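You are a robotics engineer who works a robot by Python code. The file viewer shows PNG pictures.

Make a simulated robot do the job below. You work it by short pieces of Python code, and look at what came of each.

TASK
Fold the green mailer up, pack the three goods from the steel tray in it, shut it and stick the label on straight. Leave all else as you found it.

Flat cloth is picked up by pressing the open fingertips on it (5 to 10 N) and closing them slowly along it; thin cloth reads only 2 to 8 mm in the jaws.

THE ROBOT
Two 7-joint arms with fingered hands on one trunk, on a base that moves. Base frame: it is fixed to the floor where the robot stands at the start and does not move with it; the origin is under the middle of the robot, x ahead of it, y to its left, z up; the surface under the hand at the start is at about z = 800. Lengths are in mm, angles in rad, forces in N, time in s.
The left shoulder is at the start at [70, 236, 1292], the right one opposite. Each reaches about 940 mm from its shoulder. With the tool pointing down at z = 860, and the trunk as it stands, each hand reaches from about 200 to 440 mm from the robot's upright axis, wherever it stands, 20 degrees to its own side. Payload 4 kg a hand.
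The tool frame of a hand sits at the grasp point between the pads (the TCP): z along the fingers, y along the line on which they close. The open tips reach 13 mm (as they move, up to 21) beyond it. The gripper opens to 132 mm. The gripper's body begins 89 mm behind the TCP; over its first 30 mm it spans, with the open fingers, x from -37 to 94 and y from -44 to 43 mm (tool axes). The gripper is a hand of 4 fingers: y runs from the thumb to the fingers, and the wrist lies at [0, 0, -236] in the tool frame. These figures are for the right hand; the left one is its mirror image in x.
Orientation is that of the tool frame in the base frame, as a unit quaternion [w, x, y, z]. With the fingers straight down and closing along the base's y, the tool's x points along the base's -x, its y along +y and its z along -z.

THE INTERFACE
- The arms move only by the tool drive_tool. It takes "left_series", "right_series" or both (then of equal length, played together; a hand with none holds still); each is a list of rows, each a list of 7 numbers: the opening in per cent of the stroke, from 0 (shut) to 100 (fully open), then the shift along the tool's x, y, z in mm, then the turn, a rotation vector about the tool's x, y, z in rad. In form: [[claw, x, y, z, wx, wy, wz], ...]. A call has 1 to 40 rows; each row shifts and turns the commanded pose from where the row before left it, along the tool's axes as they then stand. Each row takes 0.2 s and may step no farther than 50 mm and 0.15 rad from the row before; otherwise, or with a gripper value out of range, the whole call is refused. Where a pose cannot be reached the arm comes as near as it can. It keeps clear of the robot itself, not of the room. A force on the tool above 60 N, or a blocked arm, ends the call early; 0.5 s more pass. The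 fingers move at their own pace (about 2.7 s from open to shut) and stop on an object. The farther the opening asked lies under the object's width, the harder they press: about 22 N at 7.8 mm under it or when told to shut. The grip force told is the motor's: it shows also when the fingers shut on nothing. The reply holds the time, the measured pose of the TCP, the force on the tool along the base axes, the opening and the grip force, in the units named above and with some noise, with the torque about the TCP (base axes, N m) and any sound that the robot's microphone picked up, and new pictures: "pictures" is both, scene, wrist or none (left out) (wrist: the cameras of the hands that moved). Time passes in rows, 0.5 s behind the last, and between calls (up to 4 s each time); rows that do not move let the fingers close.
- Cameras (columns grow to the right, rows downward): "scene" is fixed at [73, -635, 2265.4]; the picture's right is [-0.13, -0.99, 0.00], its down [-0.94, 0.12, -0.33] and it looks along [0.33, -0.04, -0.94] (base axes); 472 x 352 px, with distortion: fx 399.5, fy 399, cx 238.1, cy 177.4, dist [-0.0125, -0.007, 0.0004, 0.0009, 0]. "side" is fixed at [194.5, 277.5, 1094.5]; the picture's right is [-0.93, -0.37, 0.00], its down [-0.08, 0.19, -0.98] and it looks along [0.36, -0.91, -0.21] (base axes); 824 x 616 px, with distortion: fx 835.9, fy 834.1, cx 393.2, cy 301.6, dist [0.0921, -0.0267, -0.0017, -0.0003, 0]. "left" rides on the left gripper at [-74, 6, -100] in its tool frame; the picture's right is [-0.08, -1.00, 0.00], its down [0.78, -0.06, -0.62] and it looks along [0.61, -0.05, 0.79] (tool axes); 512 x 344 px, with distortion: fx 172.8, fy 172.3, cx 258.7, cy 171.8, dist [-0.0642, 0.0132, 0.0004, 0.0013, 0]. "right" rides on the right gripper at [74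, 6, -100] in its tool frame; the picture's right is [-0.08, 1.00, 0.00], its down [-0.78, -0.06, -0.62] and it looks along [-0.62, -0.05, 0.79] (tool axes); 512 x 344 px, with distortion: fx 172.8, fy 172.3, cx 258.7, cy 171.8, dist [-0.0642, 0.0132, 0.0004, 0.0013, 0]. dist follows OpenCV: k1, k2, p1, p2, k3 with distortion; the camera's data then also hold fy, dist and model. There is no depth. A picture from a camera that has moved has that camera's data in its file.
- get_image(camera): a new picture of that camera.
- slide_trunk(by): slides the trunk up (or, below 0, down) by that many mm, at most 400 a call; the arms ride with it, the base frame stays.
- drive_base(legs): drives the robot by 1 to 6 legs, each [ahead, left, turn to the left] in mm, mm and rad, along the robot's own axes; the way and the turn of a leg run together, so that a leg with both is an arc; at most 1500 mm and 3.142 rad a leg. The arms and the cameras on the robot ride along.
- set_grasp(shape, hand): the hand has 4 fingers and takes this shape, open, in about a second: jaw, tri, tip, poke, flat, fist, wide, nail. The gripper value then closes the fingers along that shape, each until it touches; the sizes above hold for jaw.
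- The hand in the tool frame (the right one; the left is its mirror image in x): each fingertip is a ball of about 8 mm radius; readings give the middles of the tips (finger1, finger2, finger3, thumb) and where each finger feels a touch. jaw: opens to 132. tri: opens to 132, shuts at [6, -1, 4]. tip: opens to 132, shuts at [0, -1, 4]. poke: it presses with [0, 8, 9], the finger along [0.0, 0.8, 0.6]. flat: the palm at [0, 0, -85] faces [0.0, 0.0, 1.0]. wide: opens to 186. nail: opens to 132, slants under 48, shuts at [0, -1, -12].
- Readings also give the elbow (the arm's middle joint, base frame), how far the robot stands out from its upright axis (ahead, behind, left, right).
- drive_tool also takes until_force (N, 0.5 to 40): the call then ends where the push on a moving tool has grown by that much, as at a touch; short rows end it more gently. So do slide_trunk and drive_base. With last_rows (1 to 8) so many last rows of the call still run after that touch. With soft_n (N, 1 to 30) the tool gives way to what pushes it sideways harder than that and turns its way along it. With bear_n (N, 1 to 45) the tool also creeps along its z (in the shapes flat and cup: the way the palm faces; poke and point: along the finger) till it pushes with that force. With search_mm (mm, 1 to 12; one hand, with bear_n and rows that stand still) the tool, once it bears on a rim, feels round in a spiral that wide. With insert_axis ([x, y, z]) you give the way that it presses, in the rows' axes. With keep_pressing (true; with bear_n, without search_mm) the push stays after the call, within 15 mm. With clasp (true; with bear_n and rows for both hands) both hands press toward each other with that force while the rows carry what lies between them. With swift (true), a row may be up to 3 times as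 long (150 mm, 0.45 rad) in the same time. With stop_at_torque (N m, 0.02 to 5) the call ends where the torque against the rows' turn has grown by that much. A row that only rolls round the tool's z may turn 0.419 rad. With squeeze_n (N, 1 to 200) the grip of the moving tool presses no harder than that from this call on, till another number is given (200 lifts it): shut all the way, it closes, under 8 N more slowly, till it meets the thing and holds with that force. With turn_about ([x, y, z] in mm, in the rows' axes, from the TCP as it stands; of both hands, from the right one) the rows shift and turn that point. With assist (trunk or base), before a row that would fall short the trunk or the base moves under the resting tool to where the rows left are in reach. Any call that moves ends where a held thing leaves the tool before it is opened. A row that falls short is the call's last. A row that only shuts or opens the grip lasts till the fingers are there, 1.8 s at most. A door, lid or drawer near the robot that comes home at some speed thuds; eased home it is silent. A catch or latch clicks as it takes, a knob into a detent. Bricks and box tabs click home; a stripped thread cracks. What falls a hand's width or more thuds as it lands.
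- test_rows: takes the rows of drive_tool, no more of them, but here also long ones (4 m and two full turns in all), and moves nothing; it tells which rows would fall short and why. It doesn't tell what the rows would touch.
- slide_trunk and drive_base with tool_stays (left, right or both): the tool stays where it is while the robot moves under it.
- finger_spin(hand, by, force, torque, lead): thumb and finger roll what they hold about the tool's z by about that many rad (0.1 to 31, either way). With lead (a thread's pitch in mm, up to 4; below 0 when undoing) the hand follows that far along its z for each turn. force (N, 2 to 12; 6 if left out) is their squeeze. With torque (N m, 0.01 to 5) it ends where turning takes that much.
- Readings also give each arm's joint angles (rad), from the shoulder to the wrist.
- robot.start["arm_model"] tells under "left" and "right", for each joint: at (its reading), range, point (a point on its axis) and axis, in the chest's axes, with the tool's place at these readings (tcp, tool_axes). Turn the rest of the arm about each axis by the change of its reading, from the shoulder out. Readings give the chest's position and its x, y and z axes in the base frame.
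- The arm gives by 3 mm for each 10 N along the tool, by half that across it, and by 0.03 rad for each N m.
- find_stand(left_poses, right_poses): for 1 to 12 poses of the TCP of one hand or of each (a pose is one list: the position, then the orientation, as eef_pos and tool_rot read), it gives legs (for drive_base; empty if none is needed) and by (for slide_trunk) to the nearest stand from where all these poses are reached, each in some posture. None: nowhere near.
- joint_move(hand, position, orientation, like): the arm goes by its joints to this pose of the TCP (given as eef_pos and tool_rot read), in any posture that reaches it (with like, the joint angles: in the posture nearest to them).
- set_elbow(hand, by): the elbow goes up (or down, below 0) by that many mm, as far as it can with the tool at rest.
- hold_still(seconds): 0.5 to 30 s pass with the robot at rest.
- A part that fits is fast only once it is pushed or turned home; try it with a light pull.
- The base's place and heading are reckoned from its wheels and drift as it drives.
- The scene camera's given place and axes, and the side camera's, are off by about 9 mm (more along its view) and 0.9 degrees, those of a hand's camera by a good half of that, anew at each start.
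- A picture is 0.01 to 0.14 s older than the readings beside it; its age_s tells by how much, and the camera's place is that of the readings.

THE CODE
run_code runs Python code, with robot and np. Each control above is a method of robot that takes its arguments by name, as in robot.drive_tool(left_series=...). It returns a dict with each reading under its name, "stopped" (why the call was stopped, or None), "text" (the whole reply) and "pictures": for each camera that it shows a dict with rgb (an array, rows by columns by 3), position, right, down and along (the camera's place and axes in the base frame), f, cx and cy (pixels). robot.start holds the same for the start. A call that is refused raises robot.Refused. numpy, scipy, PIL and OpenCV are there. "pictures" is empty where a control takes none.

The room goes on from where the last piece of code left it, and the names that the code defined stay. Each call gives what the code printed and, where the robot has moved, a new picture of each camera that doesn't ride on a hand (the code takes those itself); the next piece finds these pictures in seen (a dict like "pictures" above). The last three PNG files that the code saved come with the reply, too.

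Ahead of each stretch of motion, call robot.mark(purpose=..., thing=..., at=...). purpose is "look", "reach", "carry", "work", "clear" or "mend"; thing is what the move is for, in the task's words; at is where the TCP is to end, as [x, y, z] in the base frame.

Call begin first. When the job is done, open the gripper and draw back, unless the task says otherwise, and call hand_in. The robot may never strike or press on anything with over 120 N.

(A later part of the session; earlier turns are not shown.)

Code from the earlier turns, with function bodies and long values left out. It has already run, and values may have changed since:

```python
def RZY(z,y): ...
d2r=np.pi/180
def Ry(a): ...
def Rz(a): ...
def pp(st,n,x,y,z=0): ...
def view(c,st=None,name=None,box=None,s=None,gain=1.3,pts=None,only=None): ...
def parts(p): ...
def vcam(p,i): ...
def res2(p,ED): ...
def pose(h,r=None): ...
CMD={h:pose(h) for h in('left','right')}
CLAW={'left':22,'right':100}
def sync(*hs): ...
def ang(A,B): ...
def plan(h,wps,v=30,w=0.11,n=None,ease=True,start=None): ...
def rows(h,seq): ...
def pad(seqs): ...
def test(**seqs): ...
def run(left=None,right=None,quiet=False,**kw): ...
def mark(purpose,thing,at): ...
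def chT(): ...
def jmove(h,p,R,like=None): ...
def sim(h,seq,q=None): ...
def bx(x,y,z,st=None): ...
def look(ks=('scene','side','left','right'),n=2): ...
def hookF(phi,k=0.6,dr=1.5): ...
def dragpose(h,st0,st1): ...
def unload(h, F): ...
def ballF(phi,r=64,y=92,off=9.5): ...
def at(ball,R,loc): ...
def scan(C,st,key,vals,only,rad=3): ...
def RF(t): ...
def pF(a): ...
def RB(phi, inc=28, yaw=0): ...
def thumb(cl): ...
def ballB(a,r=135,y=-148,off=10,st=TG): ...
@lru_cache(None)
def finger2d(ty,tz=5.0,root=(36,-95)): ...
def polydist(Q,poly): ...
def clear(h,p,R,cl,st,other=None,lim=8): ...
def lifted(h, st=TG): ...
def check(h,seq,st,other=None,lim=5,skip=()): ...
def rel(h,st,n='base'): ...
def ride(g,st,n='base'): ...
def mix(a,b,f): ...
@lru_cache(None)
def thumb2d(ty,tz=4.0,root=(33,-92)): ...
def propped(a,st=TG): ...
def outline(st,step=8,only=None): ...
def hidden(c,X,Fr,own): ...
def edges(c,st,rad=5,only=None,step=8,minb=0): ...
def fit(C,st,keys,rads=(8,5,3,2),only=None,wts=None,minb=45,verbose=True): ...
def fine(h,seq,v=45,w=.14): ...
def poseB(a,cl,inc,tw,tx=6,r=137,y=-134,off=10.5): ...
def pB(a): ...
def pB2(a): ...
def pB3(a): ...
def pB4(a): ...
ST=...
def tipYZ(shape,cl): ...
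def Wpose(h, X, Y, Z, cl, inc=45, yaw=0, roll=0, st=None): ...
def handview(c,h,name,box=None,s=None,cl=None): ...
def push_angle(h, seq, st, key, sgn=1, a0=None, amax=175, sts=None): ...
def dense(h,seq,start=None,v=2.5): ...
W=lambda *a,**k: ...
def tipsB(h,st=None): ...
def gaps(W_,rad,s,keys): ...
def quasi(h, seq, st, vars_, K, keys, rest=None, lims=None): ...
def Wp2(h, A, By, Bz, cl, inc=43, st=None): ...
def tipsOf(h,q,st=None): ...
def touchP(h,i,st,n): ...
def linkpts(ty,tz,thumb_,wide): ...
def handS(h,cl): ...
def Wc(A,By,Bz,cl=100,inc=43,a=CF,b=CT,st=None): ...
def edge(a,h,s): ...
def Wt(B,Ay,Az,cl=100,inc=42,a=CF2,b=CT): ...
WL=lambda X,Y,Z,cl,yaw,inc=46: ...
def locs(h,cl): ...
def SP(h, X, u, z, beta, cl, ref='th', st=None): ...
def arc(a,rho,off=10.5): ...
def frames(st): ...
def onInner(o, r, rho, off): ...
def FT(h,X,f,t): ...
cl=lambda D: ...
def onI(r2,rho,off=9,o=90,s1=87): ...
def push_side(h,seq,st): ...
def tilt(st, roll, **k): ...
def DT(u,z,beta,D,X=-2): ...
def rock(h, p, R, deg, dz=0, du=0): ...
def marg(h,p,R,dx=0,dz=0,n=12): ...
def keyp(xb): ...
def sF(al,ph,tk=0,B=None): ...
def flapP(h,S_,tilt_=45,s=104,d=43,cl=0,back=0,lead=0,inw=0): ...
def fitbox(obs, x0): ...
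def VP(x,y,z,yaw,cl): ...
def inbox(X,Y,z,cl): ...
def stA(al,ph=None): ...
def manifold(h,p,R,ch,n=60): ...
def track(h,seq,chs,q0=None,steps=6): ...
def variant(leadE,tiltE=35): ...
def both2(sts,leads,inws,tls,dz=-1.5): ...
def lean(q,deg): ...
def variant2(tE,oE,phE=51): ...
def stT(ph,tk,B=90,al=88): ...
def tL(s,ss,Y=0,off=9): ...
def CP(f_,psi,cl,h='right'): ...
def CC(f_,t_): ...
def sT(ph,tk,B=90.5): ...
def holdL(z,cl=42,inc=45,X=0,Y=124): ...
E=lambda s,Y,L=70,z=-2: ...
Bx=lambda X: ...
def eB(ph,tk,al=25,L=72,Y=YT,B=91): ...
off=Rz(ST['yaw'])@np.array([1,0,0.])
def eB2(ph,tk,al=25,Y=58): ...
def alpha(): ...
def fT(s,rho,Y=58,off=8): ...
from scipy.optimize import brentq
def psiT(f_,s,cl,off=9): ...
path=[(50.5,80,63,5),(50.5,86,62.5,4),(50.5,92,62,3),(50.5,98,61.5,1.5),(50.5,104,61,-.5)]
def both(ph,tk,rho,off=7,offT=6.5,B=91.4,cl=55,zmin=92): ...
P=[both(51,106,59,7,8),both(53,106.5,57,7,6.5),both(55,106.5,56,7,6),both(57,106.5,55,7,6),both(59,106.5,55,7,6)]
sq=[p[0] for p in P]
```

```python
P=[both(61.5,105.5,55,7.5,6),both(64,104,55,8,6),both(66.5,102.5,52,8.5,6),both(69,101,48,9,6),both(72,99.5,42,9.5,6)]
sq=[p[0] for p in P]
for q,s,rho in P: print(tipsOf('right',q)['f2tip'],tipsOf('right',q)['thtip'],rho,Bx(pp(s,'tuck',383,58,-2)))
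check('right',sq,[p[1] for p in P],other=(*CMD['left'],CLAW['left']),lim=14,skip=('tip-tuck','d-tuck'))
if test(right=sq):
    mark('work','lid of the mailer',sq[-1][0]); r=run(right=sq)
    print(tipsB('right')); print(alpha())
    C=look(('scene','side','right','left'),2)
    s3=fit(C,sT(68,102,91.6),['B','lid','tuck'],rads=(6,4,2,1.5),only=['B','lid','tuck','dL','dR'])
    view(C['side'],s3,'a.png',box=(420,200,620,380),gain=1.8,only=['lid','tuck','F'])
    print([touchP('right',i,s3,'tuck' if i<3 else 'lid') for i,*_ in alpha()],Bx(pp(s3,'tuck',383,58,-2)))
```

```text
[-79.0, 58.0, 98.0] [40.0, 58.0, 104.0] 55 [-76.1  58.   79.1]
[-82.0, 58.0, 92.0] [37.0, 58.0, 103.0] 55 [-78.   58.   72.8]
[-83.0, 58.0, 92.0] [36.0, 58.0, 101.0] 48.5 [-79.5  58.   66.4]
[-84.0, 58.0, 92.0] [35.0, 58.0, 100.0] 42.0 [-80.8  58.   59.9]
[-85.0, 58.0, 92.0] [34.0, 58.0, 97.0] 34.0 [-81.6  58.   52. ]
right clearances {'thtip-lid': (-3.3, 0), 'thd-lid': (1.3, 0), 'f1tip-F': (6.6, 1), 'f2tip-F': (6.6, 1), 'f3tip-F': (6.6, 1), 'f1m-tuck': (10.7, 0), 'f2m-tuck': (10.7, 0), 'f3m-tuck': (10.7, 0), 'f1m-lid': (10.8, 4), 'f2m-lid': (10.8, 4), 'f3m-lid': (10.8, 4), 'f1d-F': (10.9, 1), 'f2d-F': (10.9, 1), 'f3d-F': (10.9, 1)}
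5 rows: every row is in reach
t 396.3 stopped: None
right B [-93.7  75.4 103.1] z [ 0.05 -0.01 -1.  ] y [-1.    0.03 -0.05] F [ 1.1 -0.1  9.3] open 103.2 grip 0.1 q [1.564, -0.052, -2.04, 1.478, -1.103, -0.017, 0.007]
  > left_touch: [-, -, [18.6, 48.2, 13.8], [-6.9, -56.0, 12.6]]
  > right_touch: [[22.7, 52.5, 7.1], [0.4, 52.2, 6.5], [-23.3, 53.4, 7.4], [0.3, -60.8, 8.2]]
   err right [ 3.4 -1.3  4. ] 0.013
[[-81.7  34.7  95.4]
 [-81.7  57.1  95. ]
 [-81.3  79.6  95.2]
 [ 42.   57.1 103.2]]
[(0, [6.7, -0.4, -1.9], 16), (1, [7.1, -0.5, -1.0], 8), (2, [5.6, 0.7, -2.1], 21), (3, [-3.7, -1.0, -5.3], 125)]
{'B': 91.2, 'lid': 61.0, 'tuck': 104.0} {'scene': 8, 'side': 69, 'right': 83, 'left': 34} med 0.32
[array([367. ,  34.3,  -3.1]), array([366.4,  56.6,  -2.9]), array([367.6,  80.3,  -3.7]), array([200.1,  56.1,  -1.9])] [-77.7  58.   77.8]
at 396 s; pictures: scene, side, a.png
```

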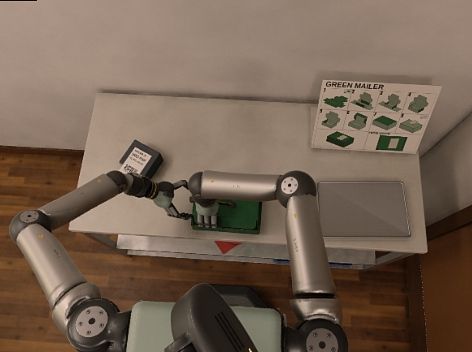

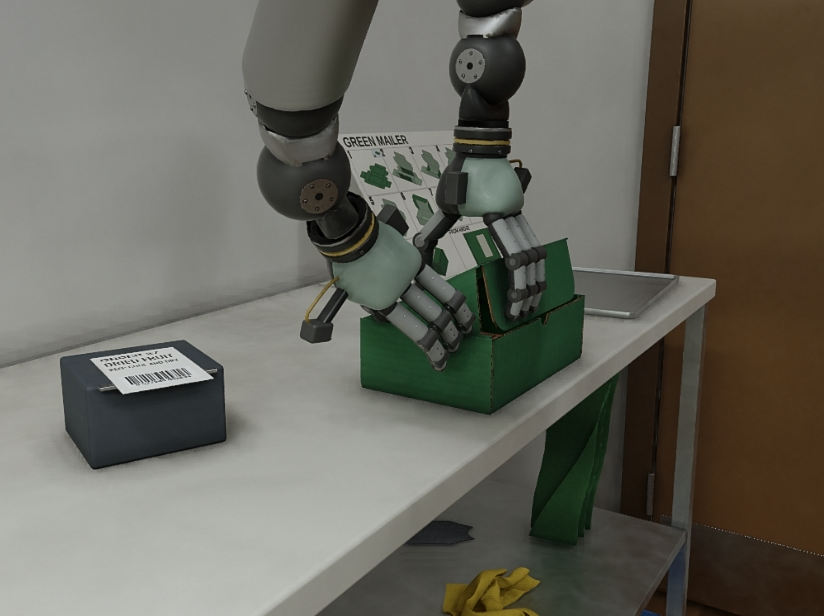

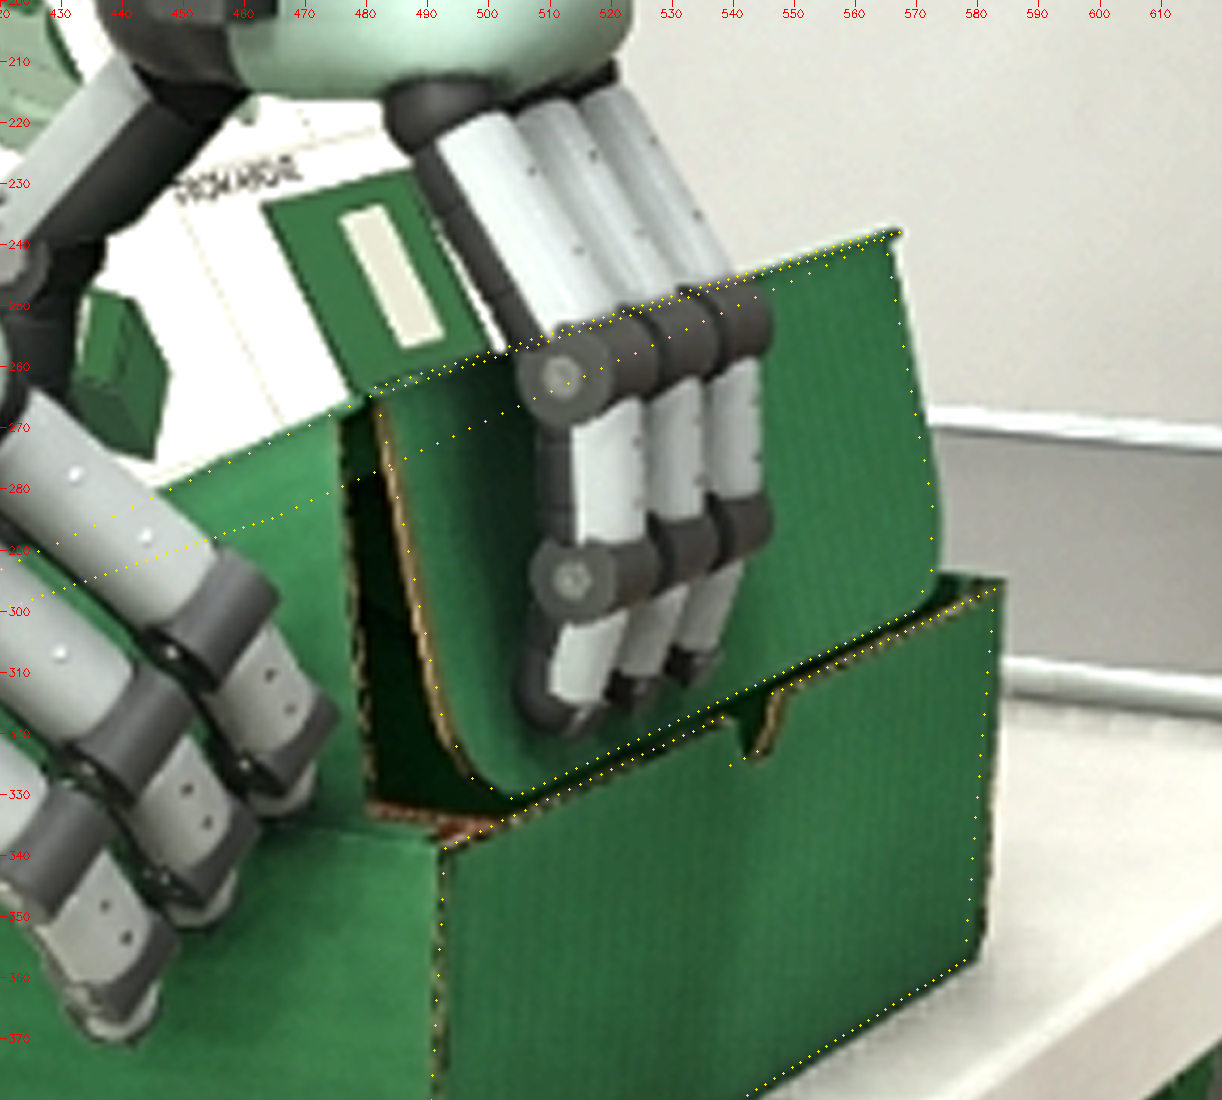

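```python
f0=CMD['right'][0]+CMD['right'][1]@locs('right',55)[0]; ps0=np.degrees(np.arcsin((Rz(-ST['yaw'])@CMD['right'][1])[0,2])); print(Bx(f0),ps0)
sq=[CP(f0+off*dx+[0,0,dz],ps0+dp,55) for dx,dz,dp in[(1.2,-.5,-1.2),(1.5,-1,-2.6),(1.2,-1.5,-4),(.5,-1.5,-5.5),(0,-1.5,-7)]]
for q in sq: print(tipsOf('right',q)['f2tip'],tipsOf('right',q)['thtip'])
check('right',sq[-1:],sT(70,100,91.6),other=(*CMD['left'],CLAW['left']),lim=14,skip=('tip-tuck','d-tuck'))
if test(right=sq):
    r=run(right=sq)
    print(tipsB('right')); print(alpha())
    C=look(('scene','side','right','left'),2)
    s3=fit(C,sT(69,100,91.6),['B','lid','tuck'],rads=(6,4,2,1.5),only=['B','lid','tuck','dL','dR'])
    view(C['side'],s3,'a.png',box=(420,200,620,380),gain=1.8,only=['lid','F'])
    print([touchP('right',i,s3,'tuck' if i<3 else 'lid') for i,*_ in alpha()],Bx(pp(s3,'tuck',383,58,-2)))
```

```text
[-85.3  58.   92. ] 2.1231795043819592
[-84.0, 58.0, 91.0] [36.0, 58.0, 94.0]
[-84.0, 58.0, 91.0] [36.0, 58.0, 91.0]
[-84.0, 58.0, 90.0] [36.0, 58.0, 88.0]
[-85.0, 58.0, 90.0] [35.0, 58.0, 84.0]
[-85.0, 58.0, 90.0] [34.0, 58.0, 81.0]
right clearances {'thd-lid': (-9.9, 0), 'thtip-lid': (-0.1, 0), 'thm-lid': (4.9, 0), 'f1tip-F': (5.7, 0), 'f2tip-F': (5.7, 0), 'f3tip-F': (5.7, 0), 'f1m-lid': (6.5, 0), 'f2m-lid': (6.5, 0), 'f3m-lid': (6.5, 0), 'f1m-tuck': (6.5, 0), 'f2m-tuck': (6.5, 0), 'f3m-tuck': (6.5, 0), 'f1d-F': (10.2, 0), 'f2d-F': (10.2, 0)}
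5 rows: every row is in reach
t 397.8 stopped: None
right B [-92.5  75.4  99.5] z [-0.04  0.   -1.  ] y [-1.    0.03  0.04] F [-5.  -2.2 22.3] open 103.2 grip 0.0 q [1.546, -0.058, -2.037, 1.386, -1.108, 0.093, -0.073]
  > left_touch: [-, -, [19.6, 49.4, 13.4], [-6.7, -55.0, 13.2]]
  > right_touch: [[23.2, 54.5, 6.3], [-0.4, 54.4, 5.4], [-22.5, 55.0, 4.8], [2.2, -64.9, 12.9]]
   err right [ 4.1 -1.3  9.2] 0.049
[[-82.4  33.5  96.9]
 [-83.1  57.1  96.4]
 [-83.   79.6  97.1]
 [ 39.1  57.   93.2]]
[(0, [6.0, 0.3, -1.8], 17), (1, [7.0, 0.3, -0.4], 3), (2, [6.4, -0.1, -0.3], 3), (3, [3.7, -2.6, -8.9], 68)]
{'B': 91.0, 'lid': 68.4, 'tuck': 90.2} {'scene': 29, 'side': 38, 'right': 65, 'left': 32} med 0.26
[array([346.7,  33.8,   2.7]), array([345.7,  57.4,   2.5]), array([345.2,  79.5,   1.8]), array([190.9,  54.4,   3.8])] [-93.4  58.   62.7]
at 398 s; pictures: scene, side, a.png
```

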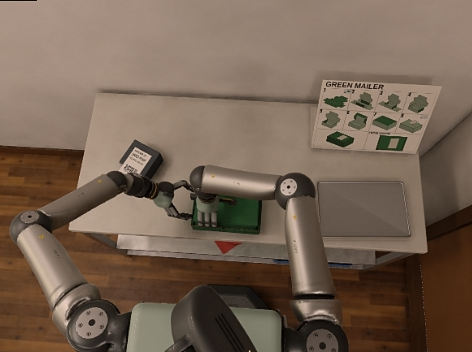

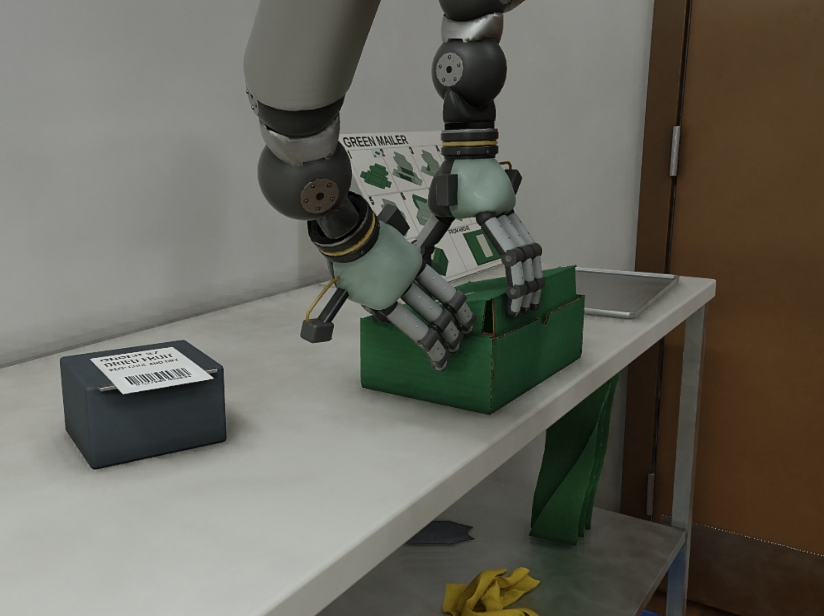

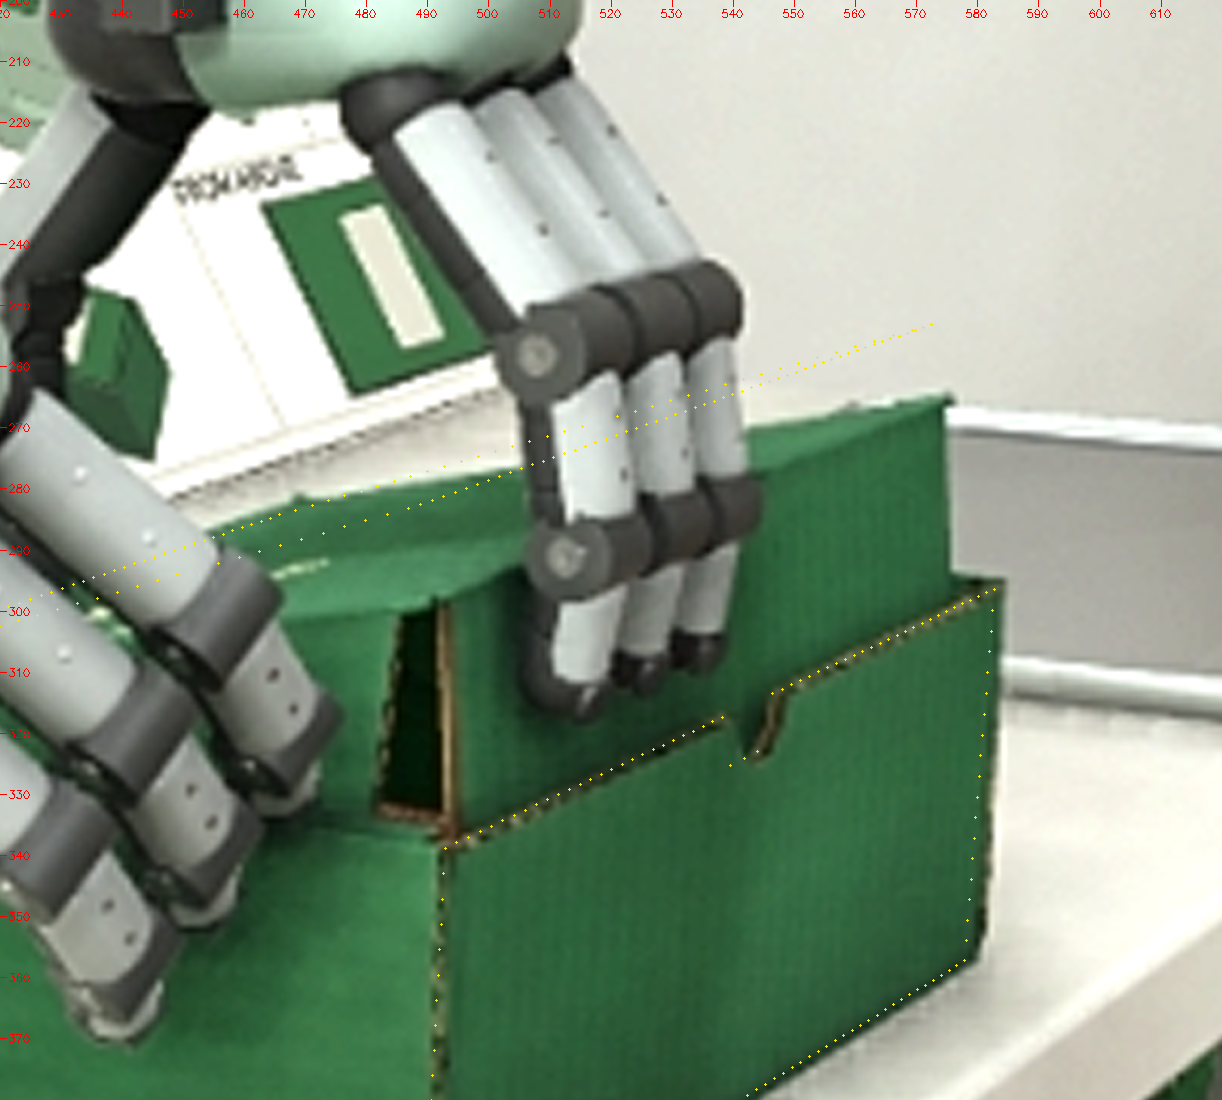

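```python
s3=fit(C,sT(76.5,93,91.6),['x','y','yaw','B','lid','tuck'],rads=(4,3,2,1.5))
view(C['side'],s3,'a.png',box=(340,220,620,430),gain=1.8,only=['lid','F','oL'])
view(C['right'],s3,'b.png',gain=1.5,only=['lid','F'])
view(C['left'],s3,'c.png',gain=1.5,only=['lid','F'])
print(touchP('right',3,s3,'lid'),Bx(pp(s3,'tuck',383,58,-2)),Bx(pp(s3,'lid',310,58,-2)))
```

```text
{'x': -72.0, 'y': 17.6, 'yaw': -1.3, 'B': 91.8, 'lid': 73.5, 'tuck': 91.8} {'scene': 162, 'side': 258, 'right': 105, 'left': 175} med 0.26
[190.3  54.9  -0.1] [-90.   57.3  44.6] [-72.5  57.3 116.5]
at 398 s; pictures: a.png, b.png, c.png
```

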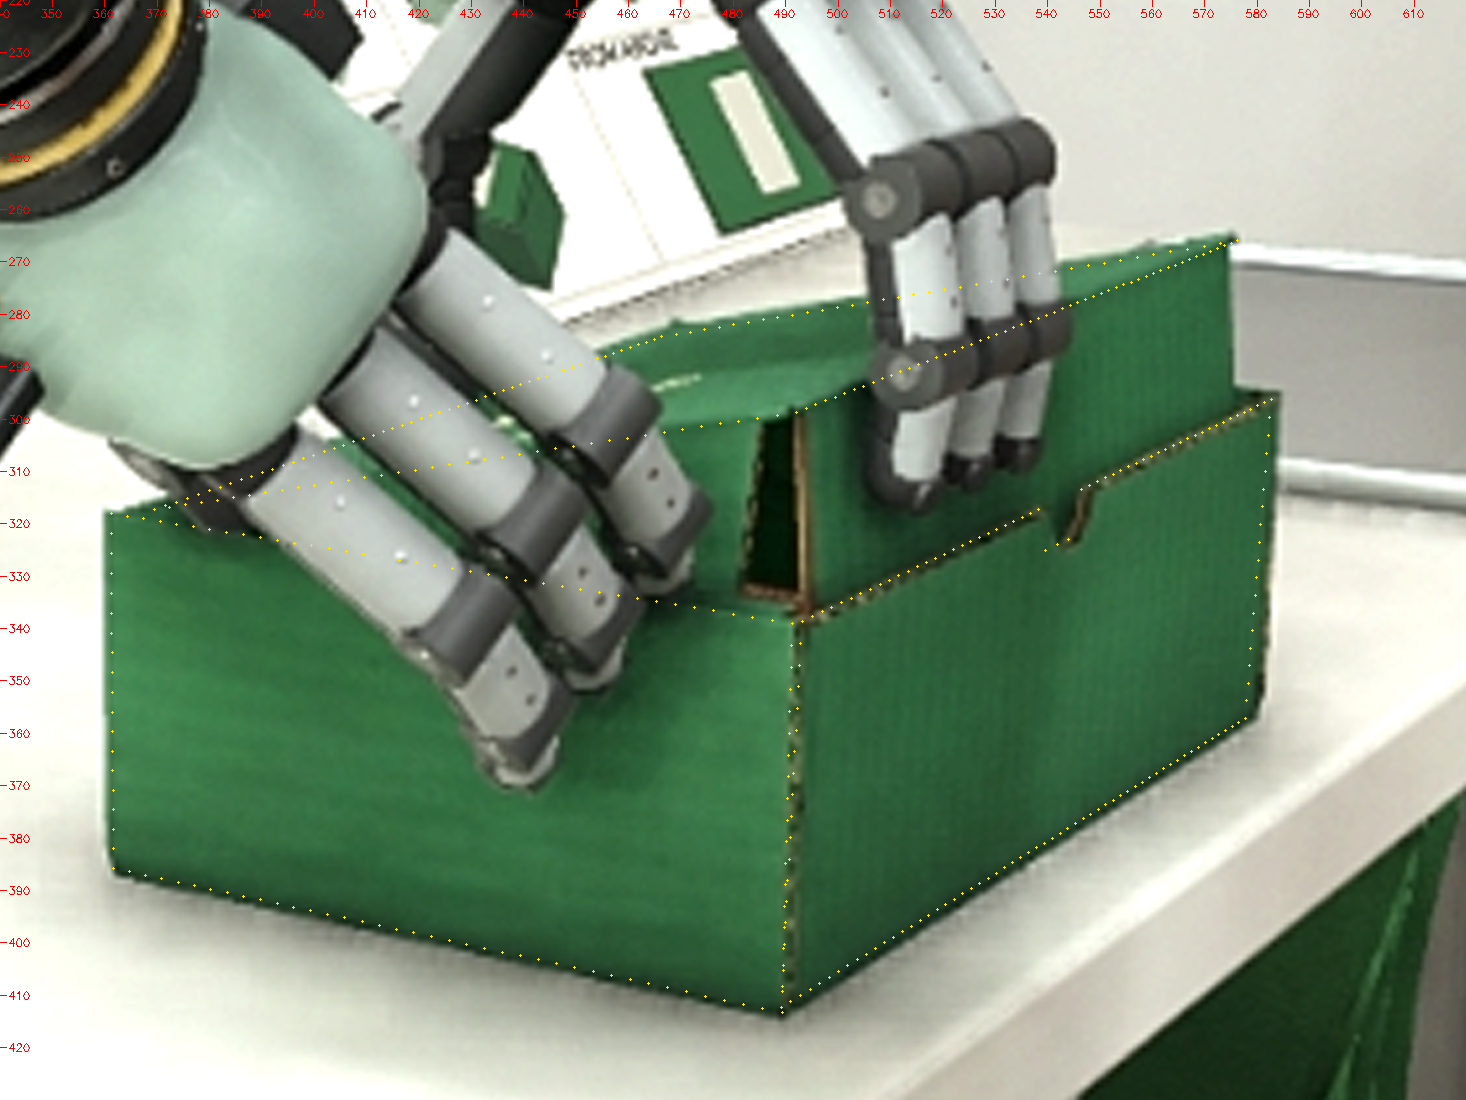

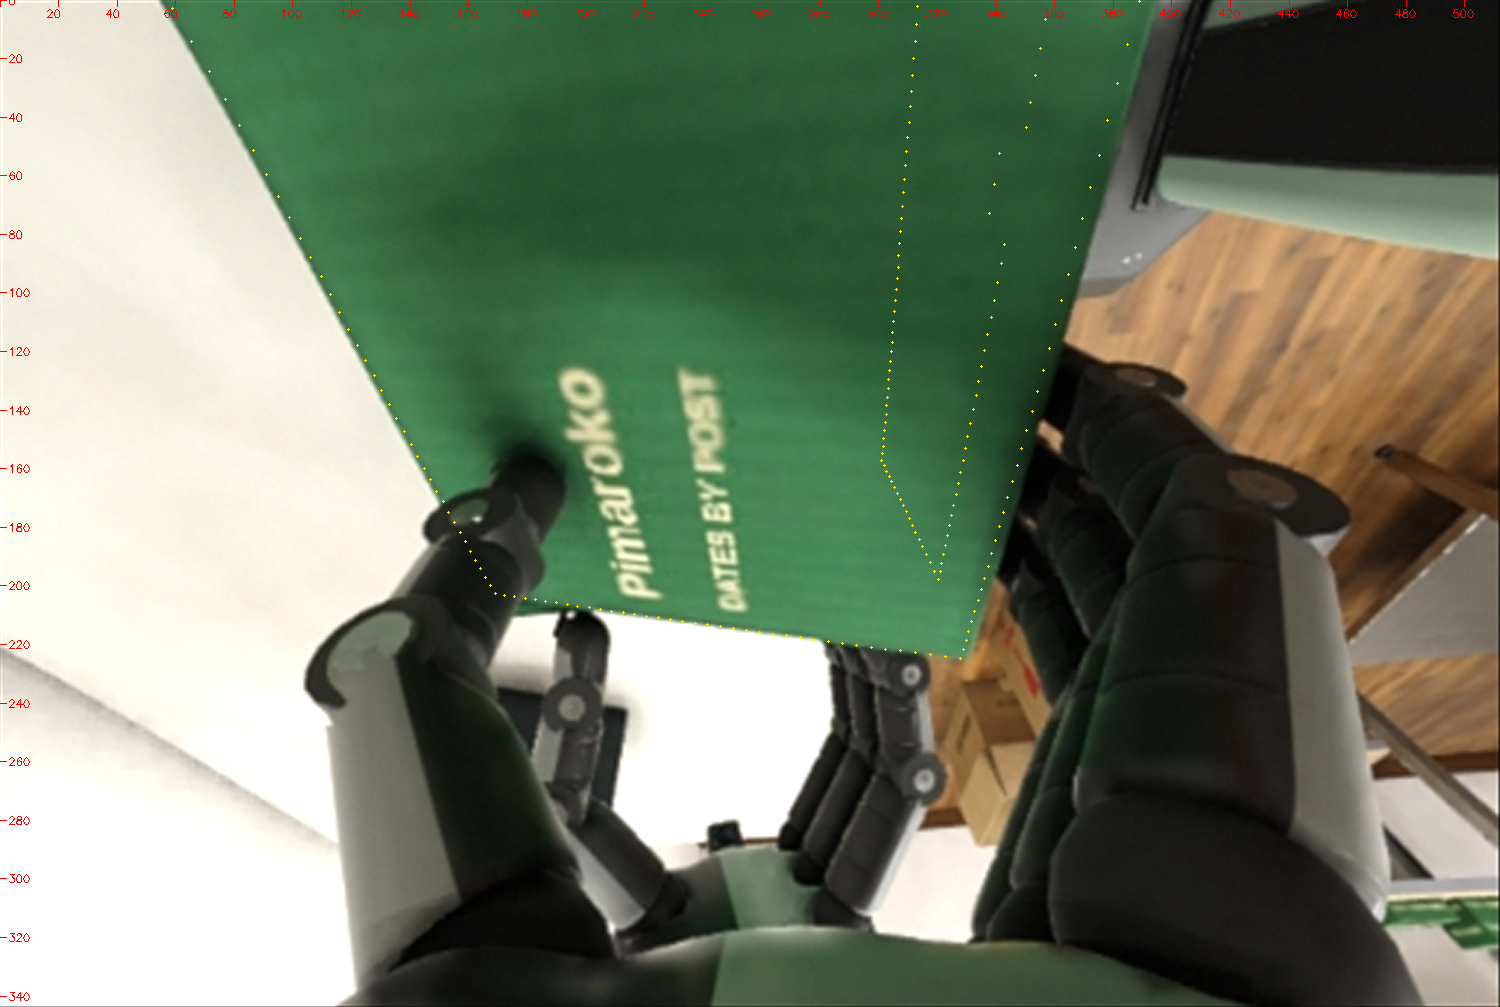

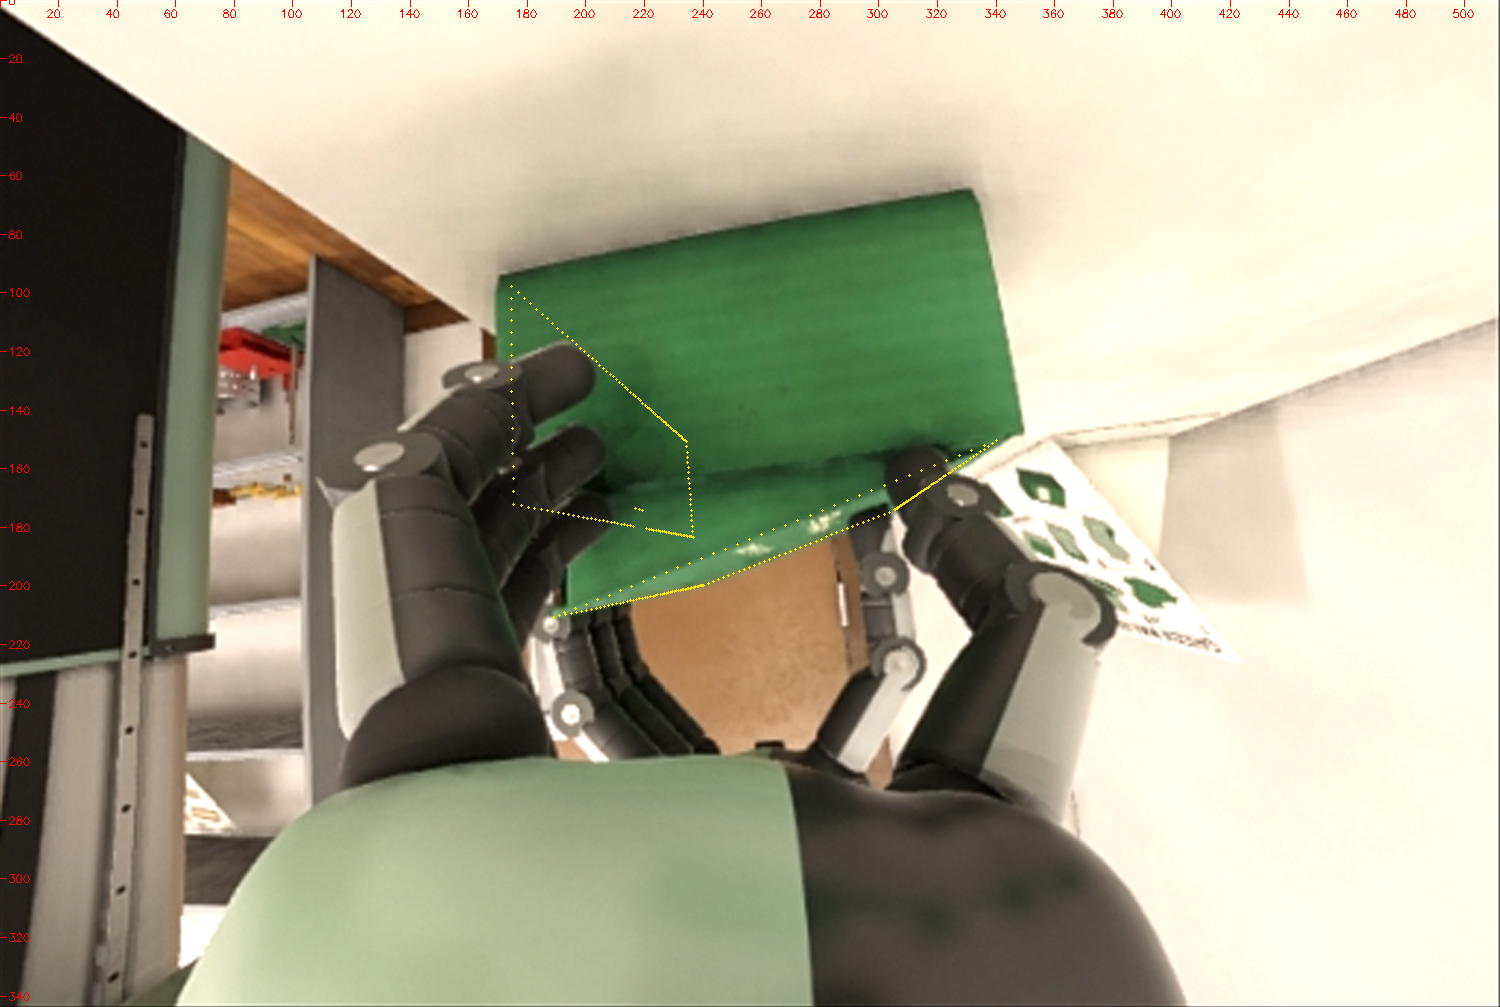

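```python
ST.update(x=s3['x'],y=s3['y'])
def TP(t_,psi,cl,h='right'):
    a=psi*d2r; R=Rz(ST['yaw'])@RZY([np.sin(a),0,-np.cos(a)],[-np.cos(a),0,-np.sin(a)]); return (t_-R@locs(h,cl)[1],R,cl)
wp=[TP(tL(sT(75,95,91.6),40,57,7.5),-3,55)+(6,),TP(tL(sT(75,95,91.6),80,48,7.5),0,55)+(16,),TP(tL(sT(76,95,91.6),118,38,7.5),2,55)+(14,),TP(tL(sT(81,95,91.6),127,35,6),2,55)+(7,),TP(tL(sT(90,90,91.6),129,35,5),1,55)+(6,)]
sq=plan('right',wp,w=.06,ease=False)
for q in sq: print(tipsOf('right',q)['f2tip'],tipsOf('right',q)['thtip'])
check('right',sq[1:],sT(76,96,91.6),other=(*CMD['left'],CLAW['left']),lim=14,skip=('th',))
if test(right=sq):
    mark('work','lid of the mailer',sq[-1][0]); r=run(right=sq)
    print(tipsB('right')); print(alpha())
    C=look(('scene','side','right','left'),2)
    s3=fit(C,sT(88,90,91.6),['x','y','yaw','B','lid'],rads=(4,3,2,1.5))
    view(C['side'],None,'a.png',box=(340,220,620,430),gain=1.8,only=['lid','F','oL'])
```

```text
[-81.0, 58.0, 95.0] [38.0, 58.0, 88.0]
[-80.0, 57.0, 99.0] [39.0, 57.0, 94.0]
[-85.0, 56.0, 102.0] [35.0, 56.0, 98.0]
[-101.0, 52.0, 103.0] [18.0, 52.0, 102.0]
[-119.0, 48.0, 104.0] [1.0, 48.0, 105.0]
[-133.0, 44.0, 106.0] [-13.0, 44.0, 109.0]
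[-146.0, 41.0, 108.0] [-27.0, 41.0, 112.0]
[-156.0, 38.0, 108.0] [-37.0, 38.0, 113.0]
[-162.0, 36.0, 105.0] [-43.0, 36.0, 111.0]
[-167.0, 35.0, 100.0] [-47.0, 35.0, 105.0]
[-169.0, 35.0, 95.0] [-50.0, 35.0, 100.0]
[-171.0, 35.0, 90.0] [-51.0, 35.0, 95.0]
[-172.0, 35.0, 85.0] [-53.0, 35.0, 89.0]
[-173.0, 35.0, 79.0] [-53.0, 35.0, 82.0]
right clearances {'f1tip-tuck': (-4.0, 0), 'f2tip-tuck': (-4.0, 0), 'f3tip-tuck': (-4.0, 0), 'f1d-tuck': (-2.6, 0), 'f2d-tuck': (-2.6, 0), 'f3d-tuck': (-2.6, 0), 'f1d-lid': (1.1, 0), 'f2d-lid': (1.1, 0), 'f3d-lid': (1.1, 0), 'f1m-lid': (6.6, 0), 'f2m-lid': (6.6, 0), 'f3m-lid': (6.6, 0), 'f1m-tuck': (6.6, 0), 'f2m-tuck': (6.6, 0)}
14 rows: every row is in reach
t 401.1 stopped: None
right B [-183.7   53.1   86.2] z [ 0.01 -0.   -1.  ] y [-1.    0.02 -0.01] F [1.3 0.  3.1] open 102.1 grip 0.1 q [1.55, 0.003, -2.058, 1.777, -1.1, -0.131, 0.216]
  > left_touch: [-, -, [18.3, 49.6, 14.3], [-5.5, -55.4, 13.5]]
  > right_touch: [-, -, -, [-1.1, -65.0, 12.7]]
   err right [ 1.  -2.1  0.9] 0.005
[[-171.3    9.5   79.8]
 [-171.8   33.1   79.8]
 [-171.    56.3   80.4]
 [ -52.5   32.3   82.6]]
[(3, [5.2, 1.7, -8.2], 58)]
{'x': -72.3, 'y': 16.9, 'yaw': -1.3, 'B': 90.2, 'lid': 88.1} {'scene': 188, 'side': 297, 'right': 178, 'left': 191} med 0.25
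at 401 s; pictures: scene, side, a.png
```

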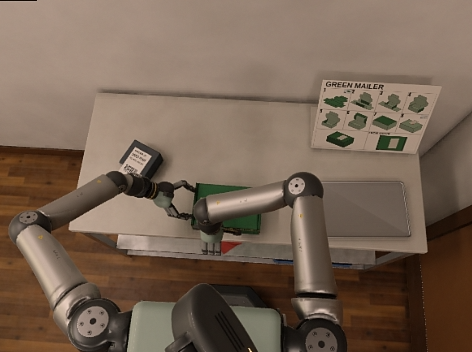

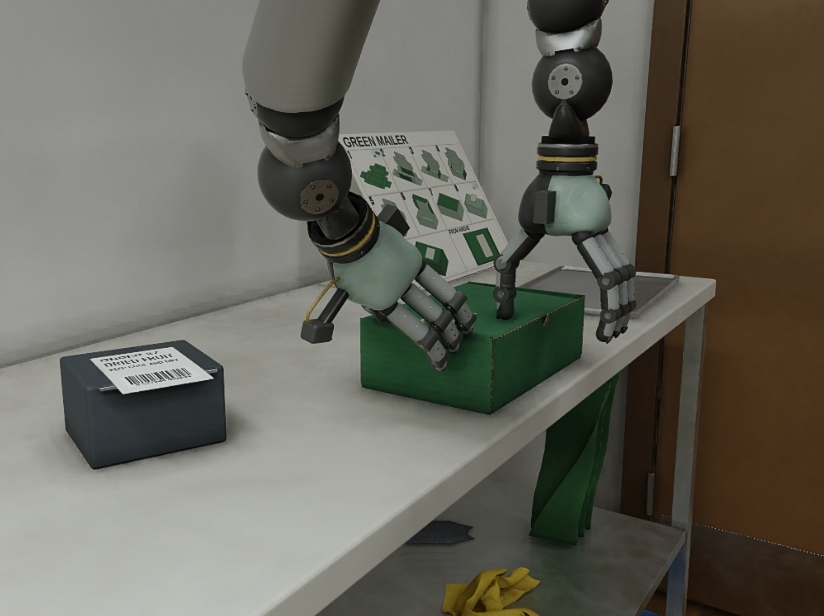

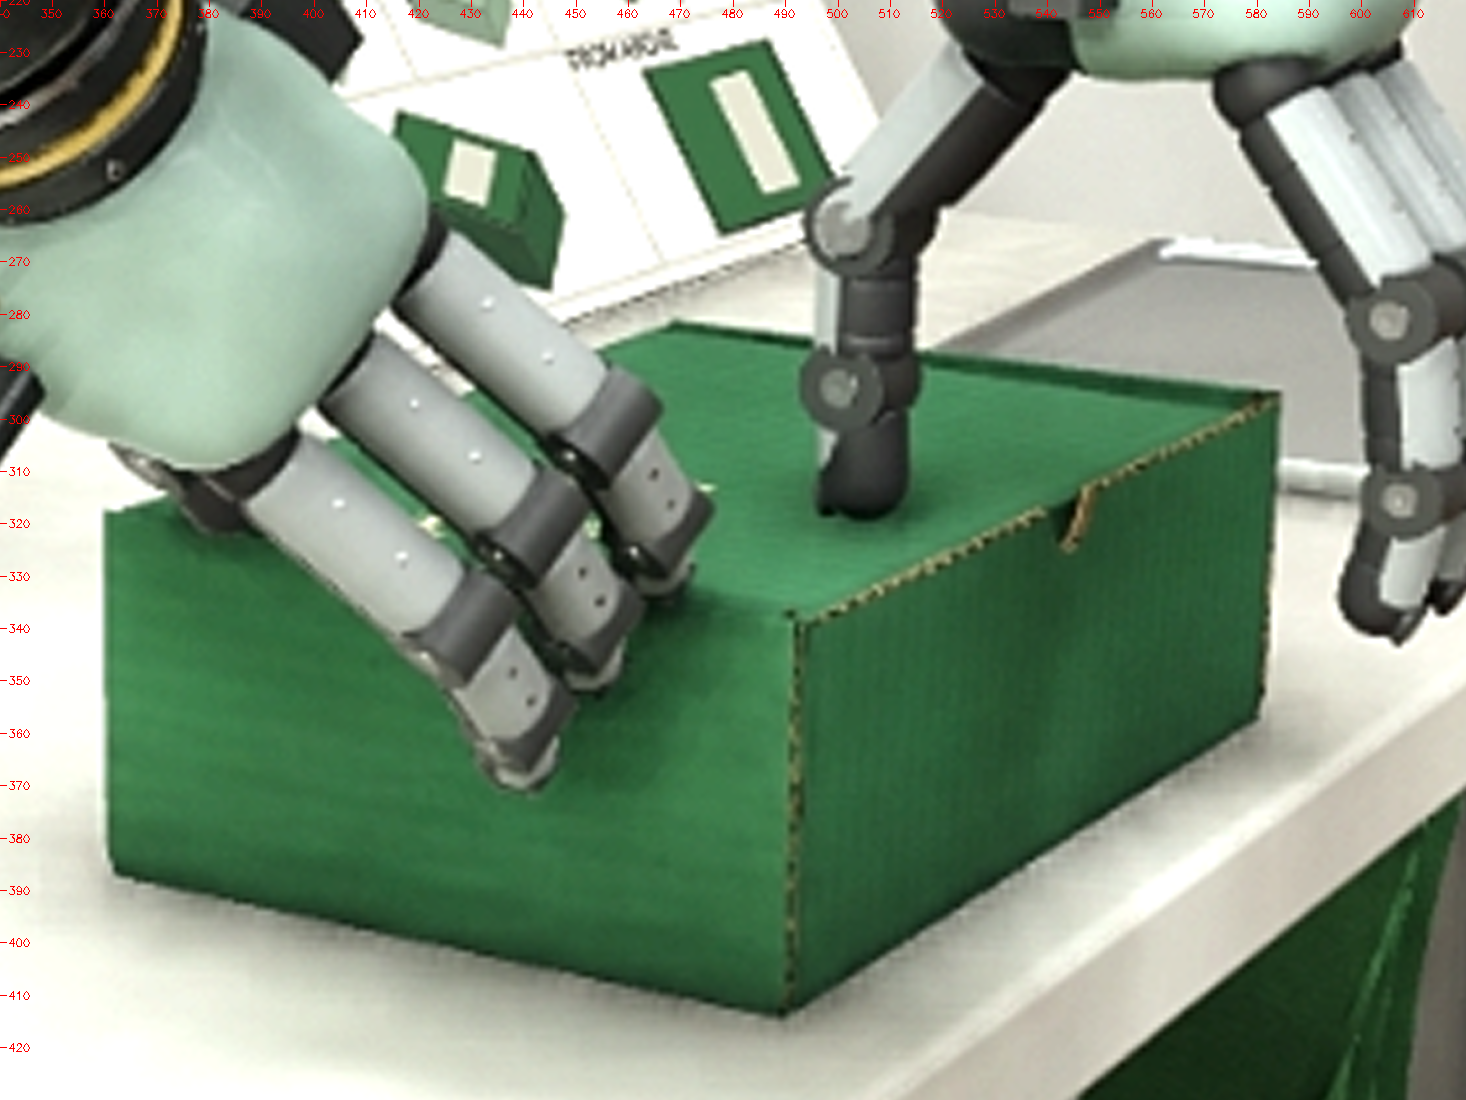

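```python
p,R=CMD['right']
r=run(right=[(p-[0,0,d],R,55) for d in(1.5,3,4.5,6)],until_force=7)
print(tipsB('right'))
p,R=CMD['right']
mark('clear','lid of the mailer',p+[0,0,30])
r=run(right=plan('right',[(p+[0,0,30],R,55)],v=9))
C=look(('scene','side','right','left'),3)
s3=fit(C,sT(88.5,90,90.2),['x','y','yaw','B','lid'],rads=(4,3,2,1.5))
view(C['side'],None,'a.png',box=(340,220,620,430),gain=1.8)
view(C['right'],s3,'b.png',gain=1.5,only=['lid'])
view(C['left'],None,'c.png',gain=1.5)
```

```text
t 402.3 stopped: stopped in row 3 (right hand): the force on the tool changed by as much as was asked; the commanded pose now lies on the row's line, as far along as the tool got
right B [-183.2   53.3   85.7] z [ 0.02 -0.   -1.  ] y [-1.    0.03 -0.02] F [ 1.1 -0.1  0. ] open 102.1 grip 0.1 q [1.55, 0.0, -2.056, 1.777, -1.103, -0.136, 0.223]
  > left_touch: [-, -, [19.2, 53.1, 13.9], [-4.9, -55.7, 13.1]]
  > right_touch: [-, -, -, [-1.8, -64.2, 13.5]]
  > stopped in row 3 (right hand): the force on the tool changed by as much as was asked; the commanded pose now lies on the row's line, as far along as the tool got
   err right [ 1.5 -1.9  6.4] 0.007
[[-171.    10.1   79.1]
 [-171.3   33.7   79.1]
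 [-170.4   56.9   79.6]
 [ -52.1   32.2   82.3]]
t 403.6 stopped: None
right B [-182.9   53.5  115.3] z [ 0.01 -0.   -1.  ] y [-1.    0.02 -0.01] F [-0.6  0.1 -0.4] open 102.1 grip 0.1 q [1.6, 0.021, -2.009, 1.822, -1.143, -0.086, 0.237]
  > left_touch: [-, -, [19.3, 48.3, 14.6], [-3.9, -55.6, 12.1]]
   err right [ 0.4  0.2 -0.4] 0.014
{'x': -72.2, 'y': 16.4, 'yaw': -1.3, 'B': 90.3, 'lid': 88.1} {'scene': 166, 'side': 307, 'right': 189, 'left': 224} med 0.28
at 404 s; pictures: scene, side, a.png, b.png, c.png
```

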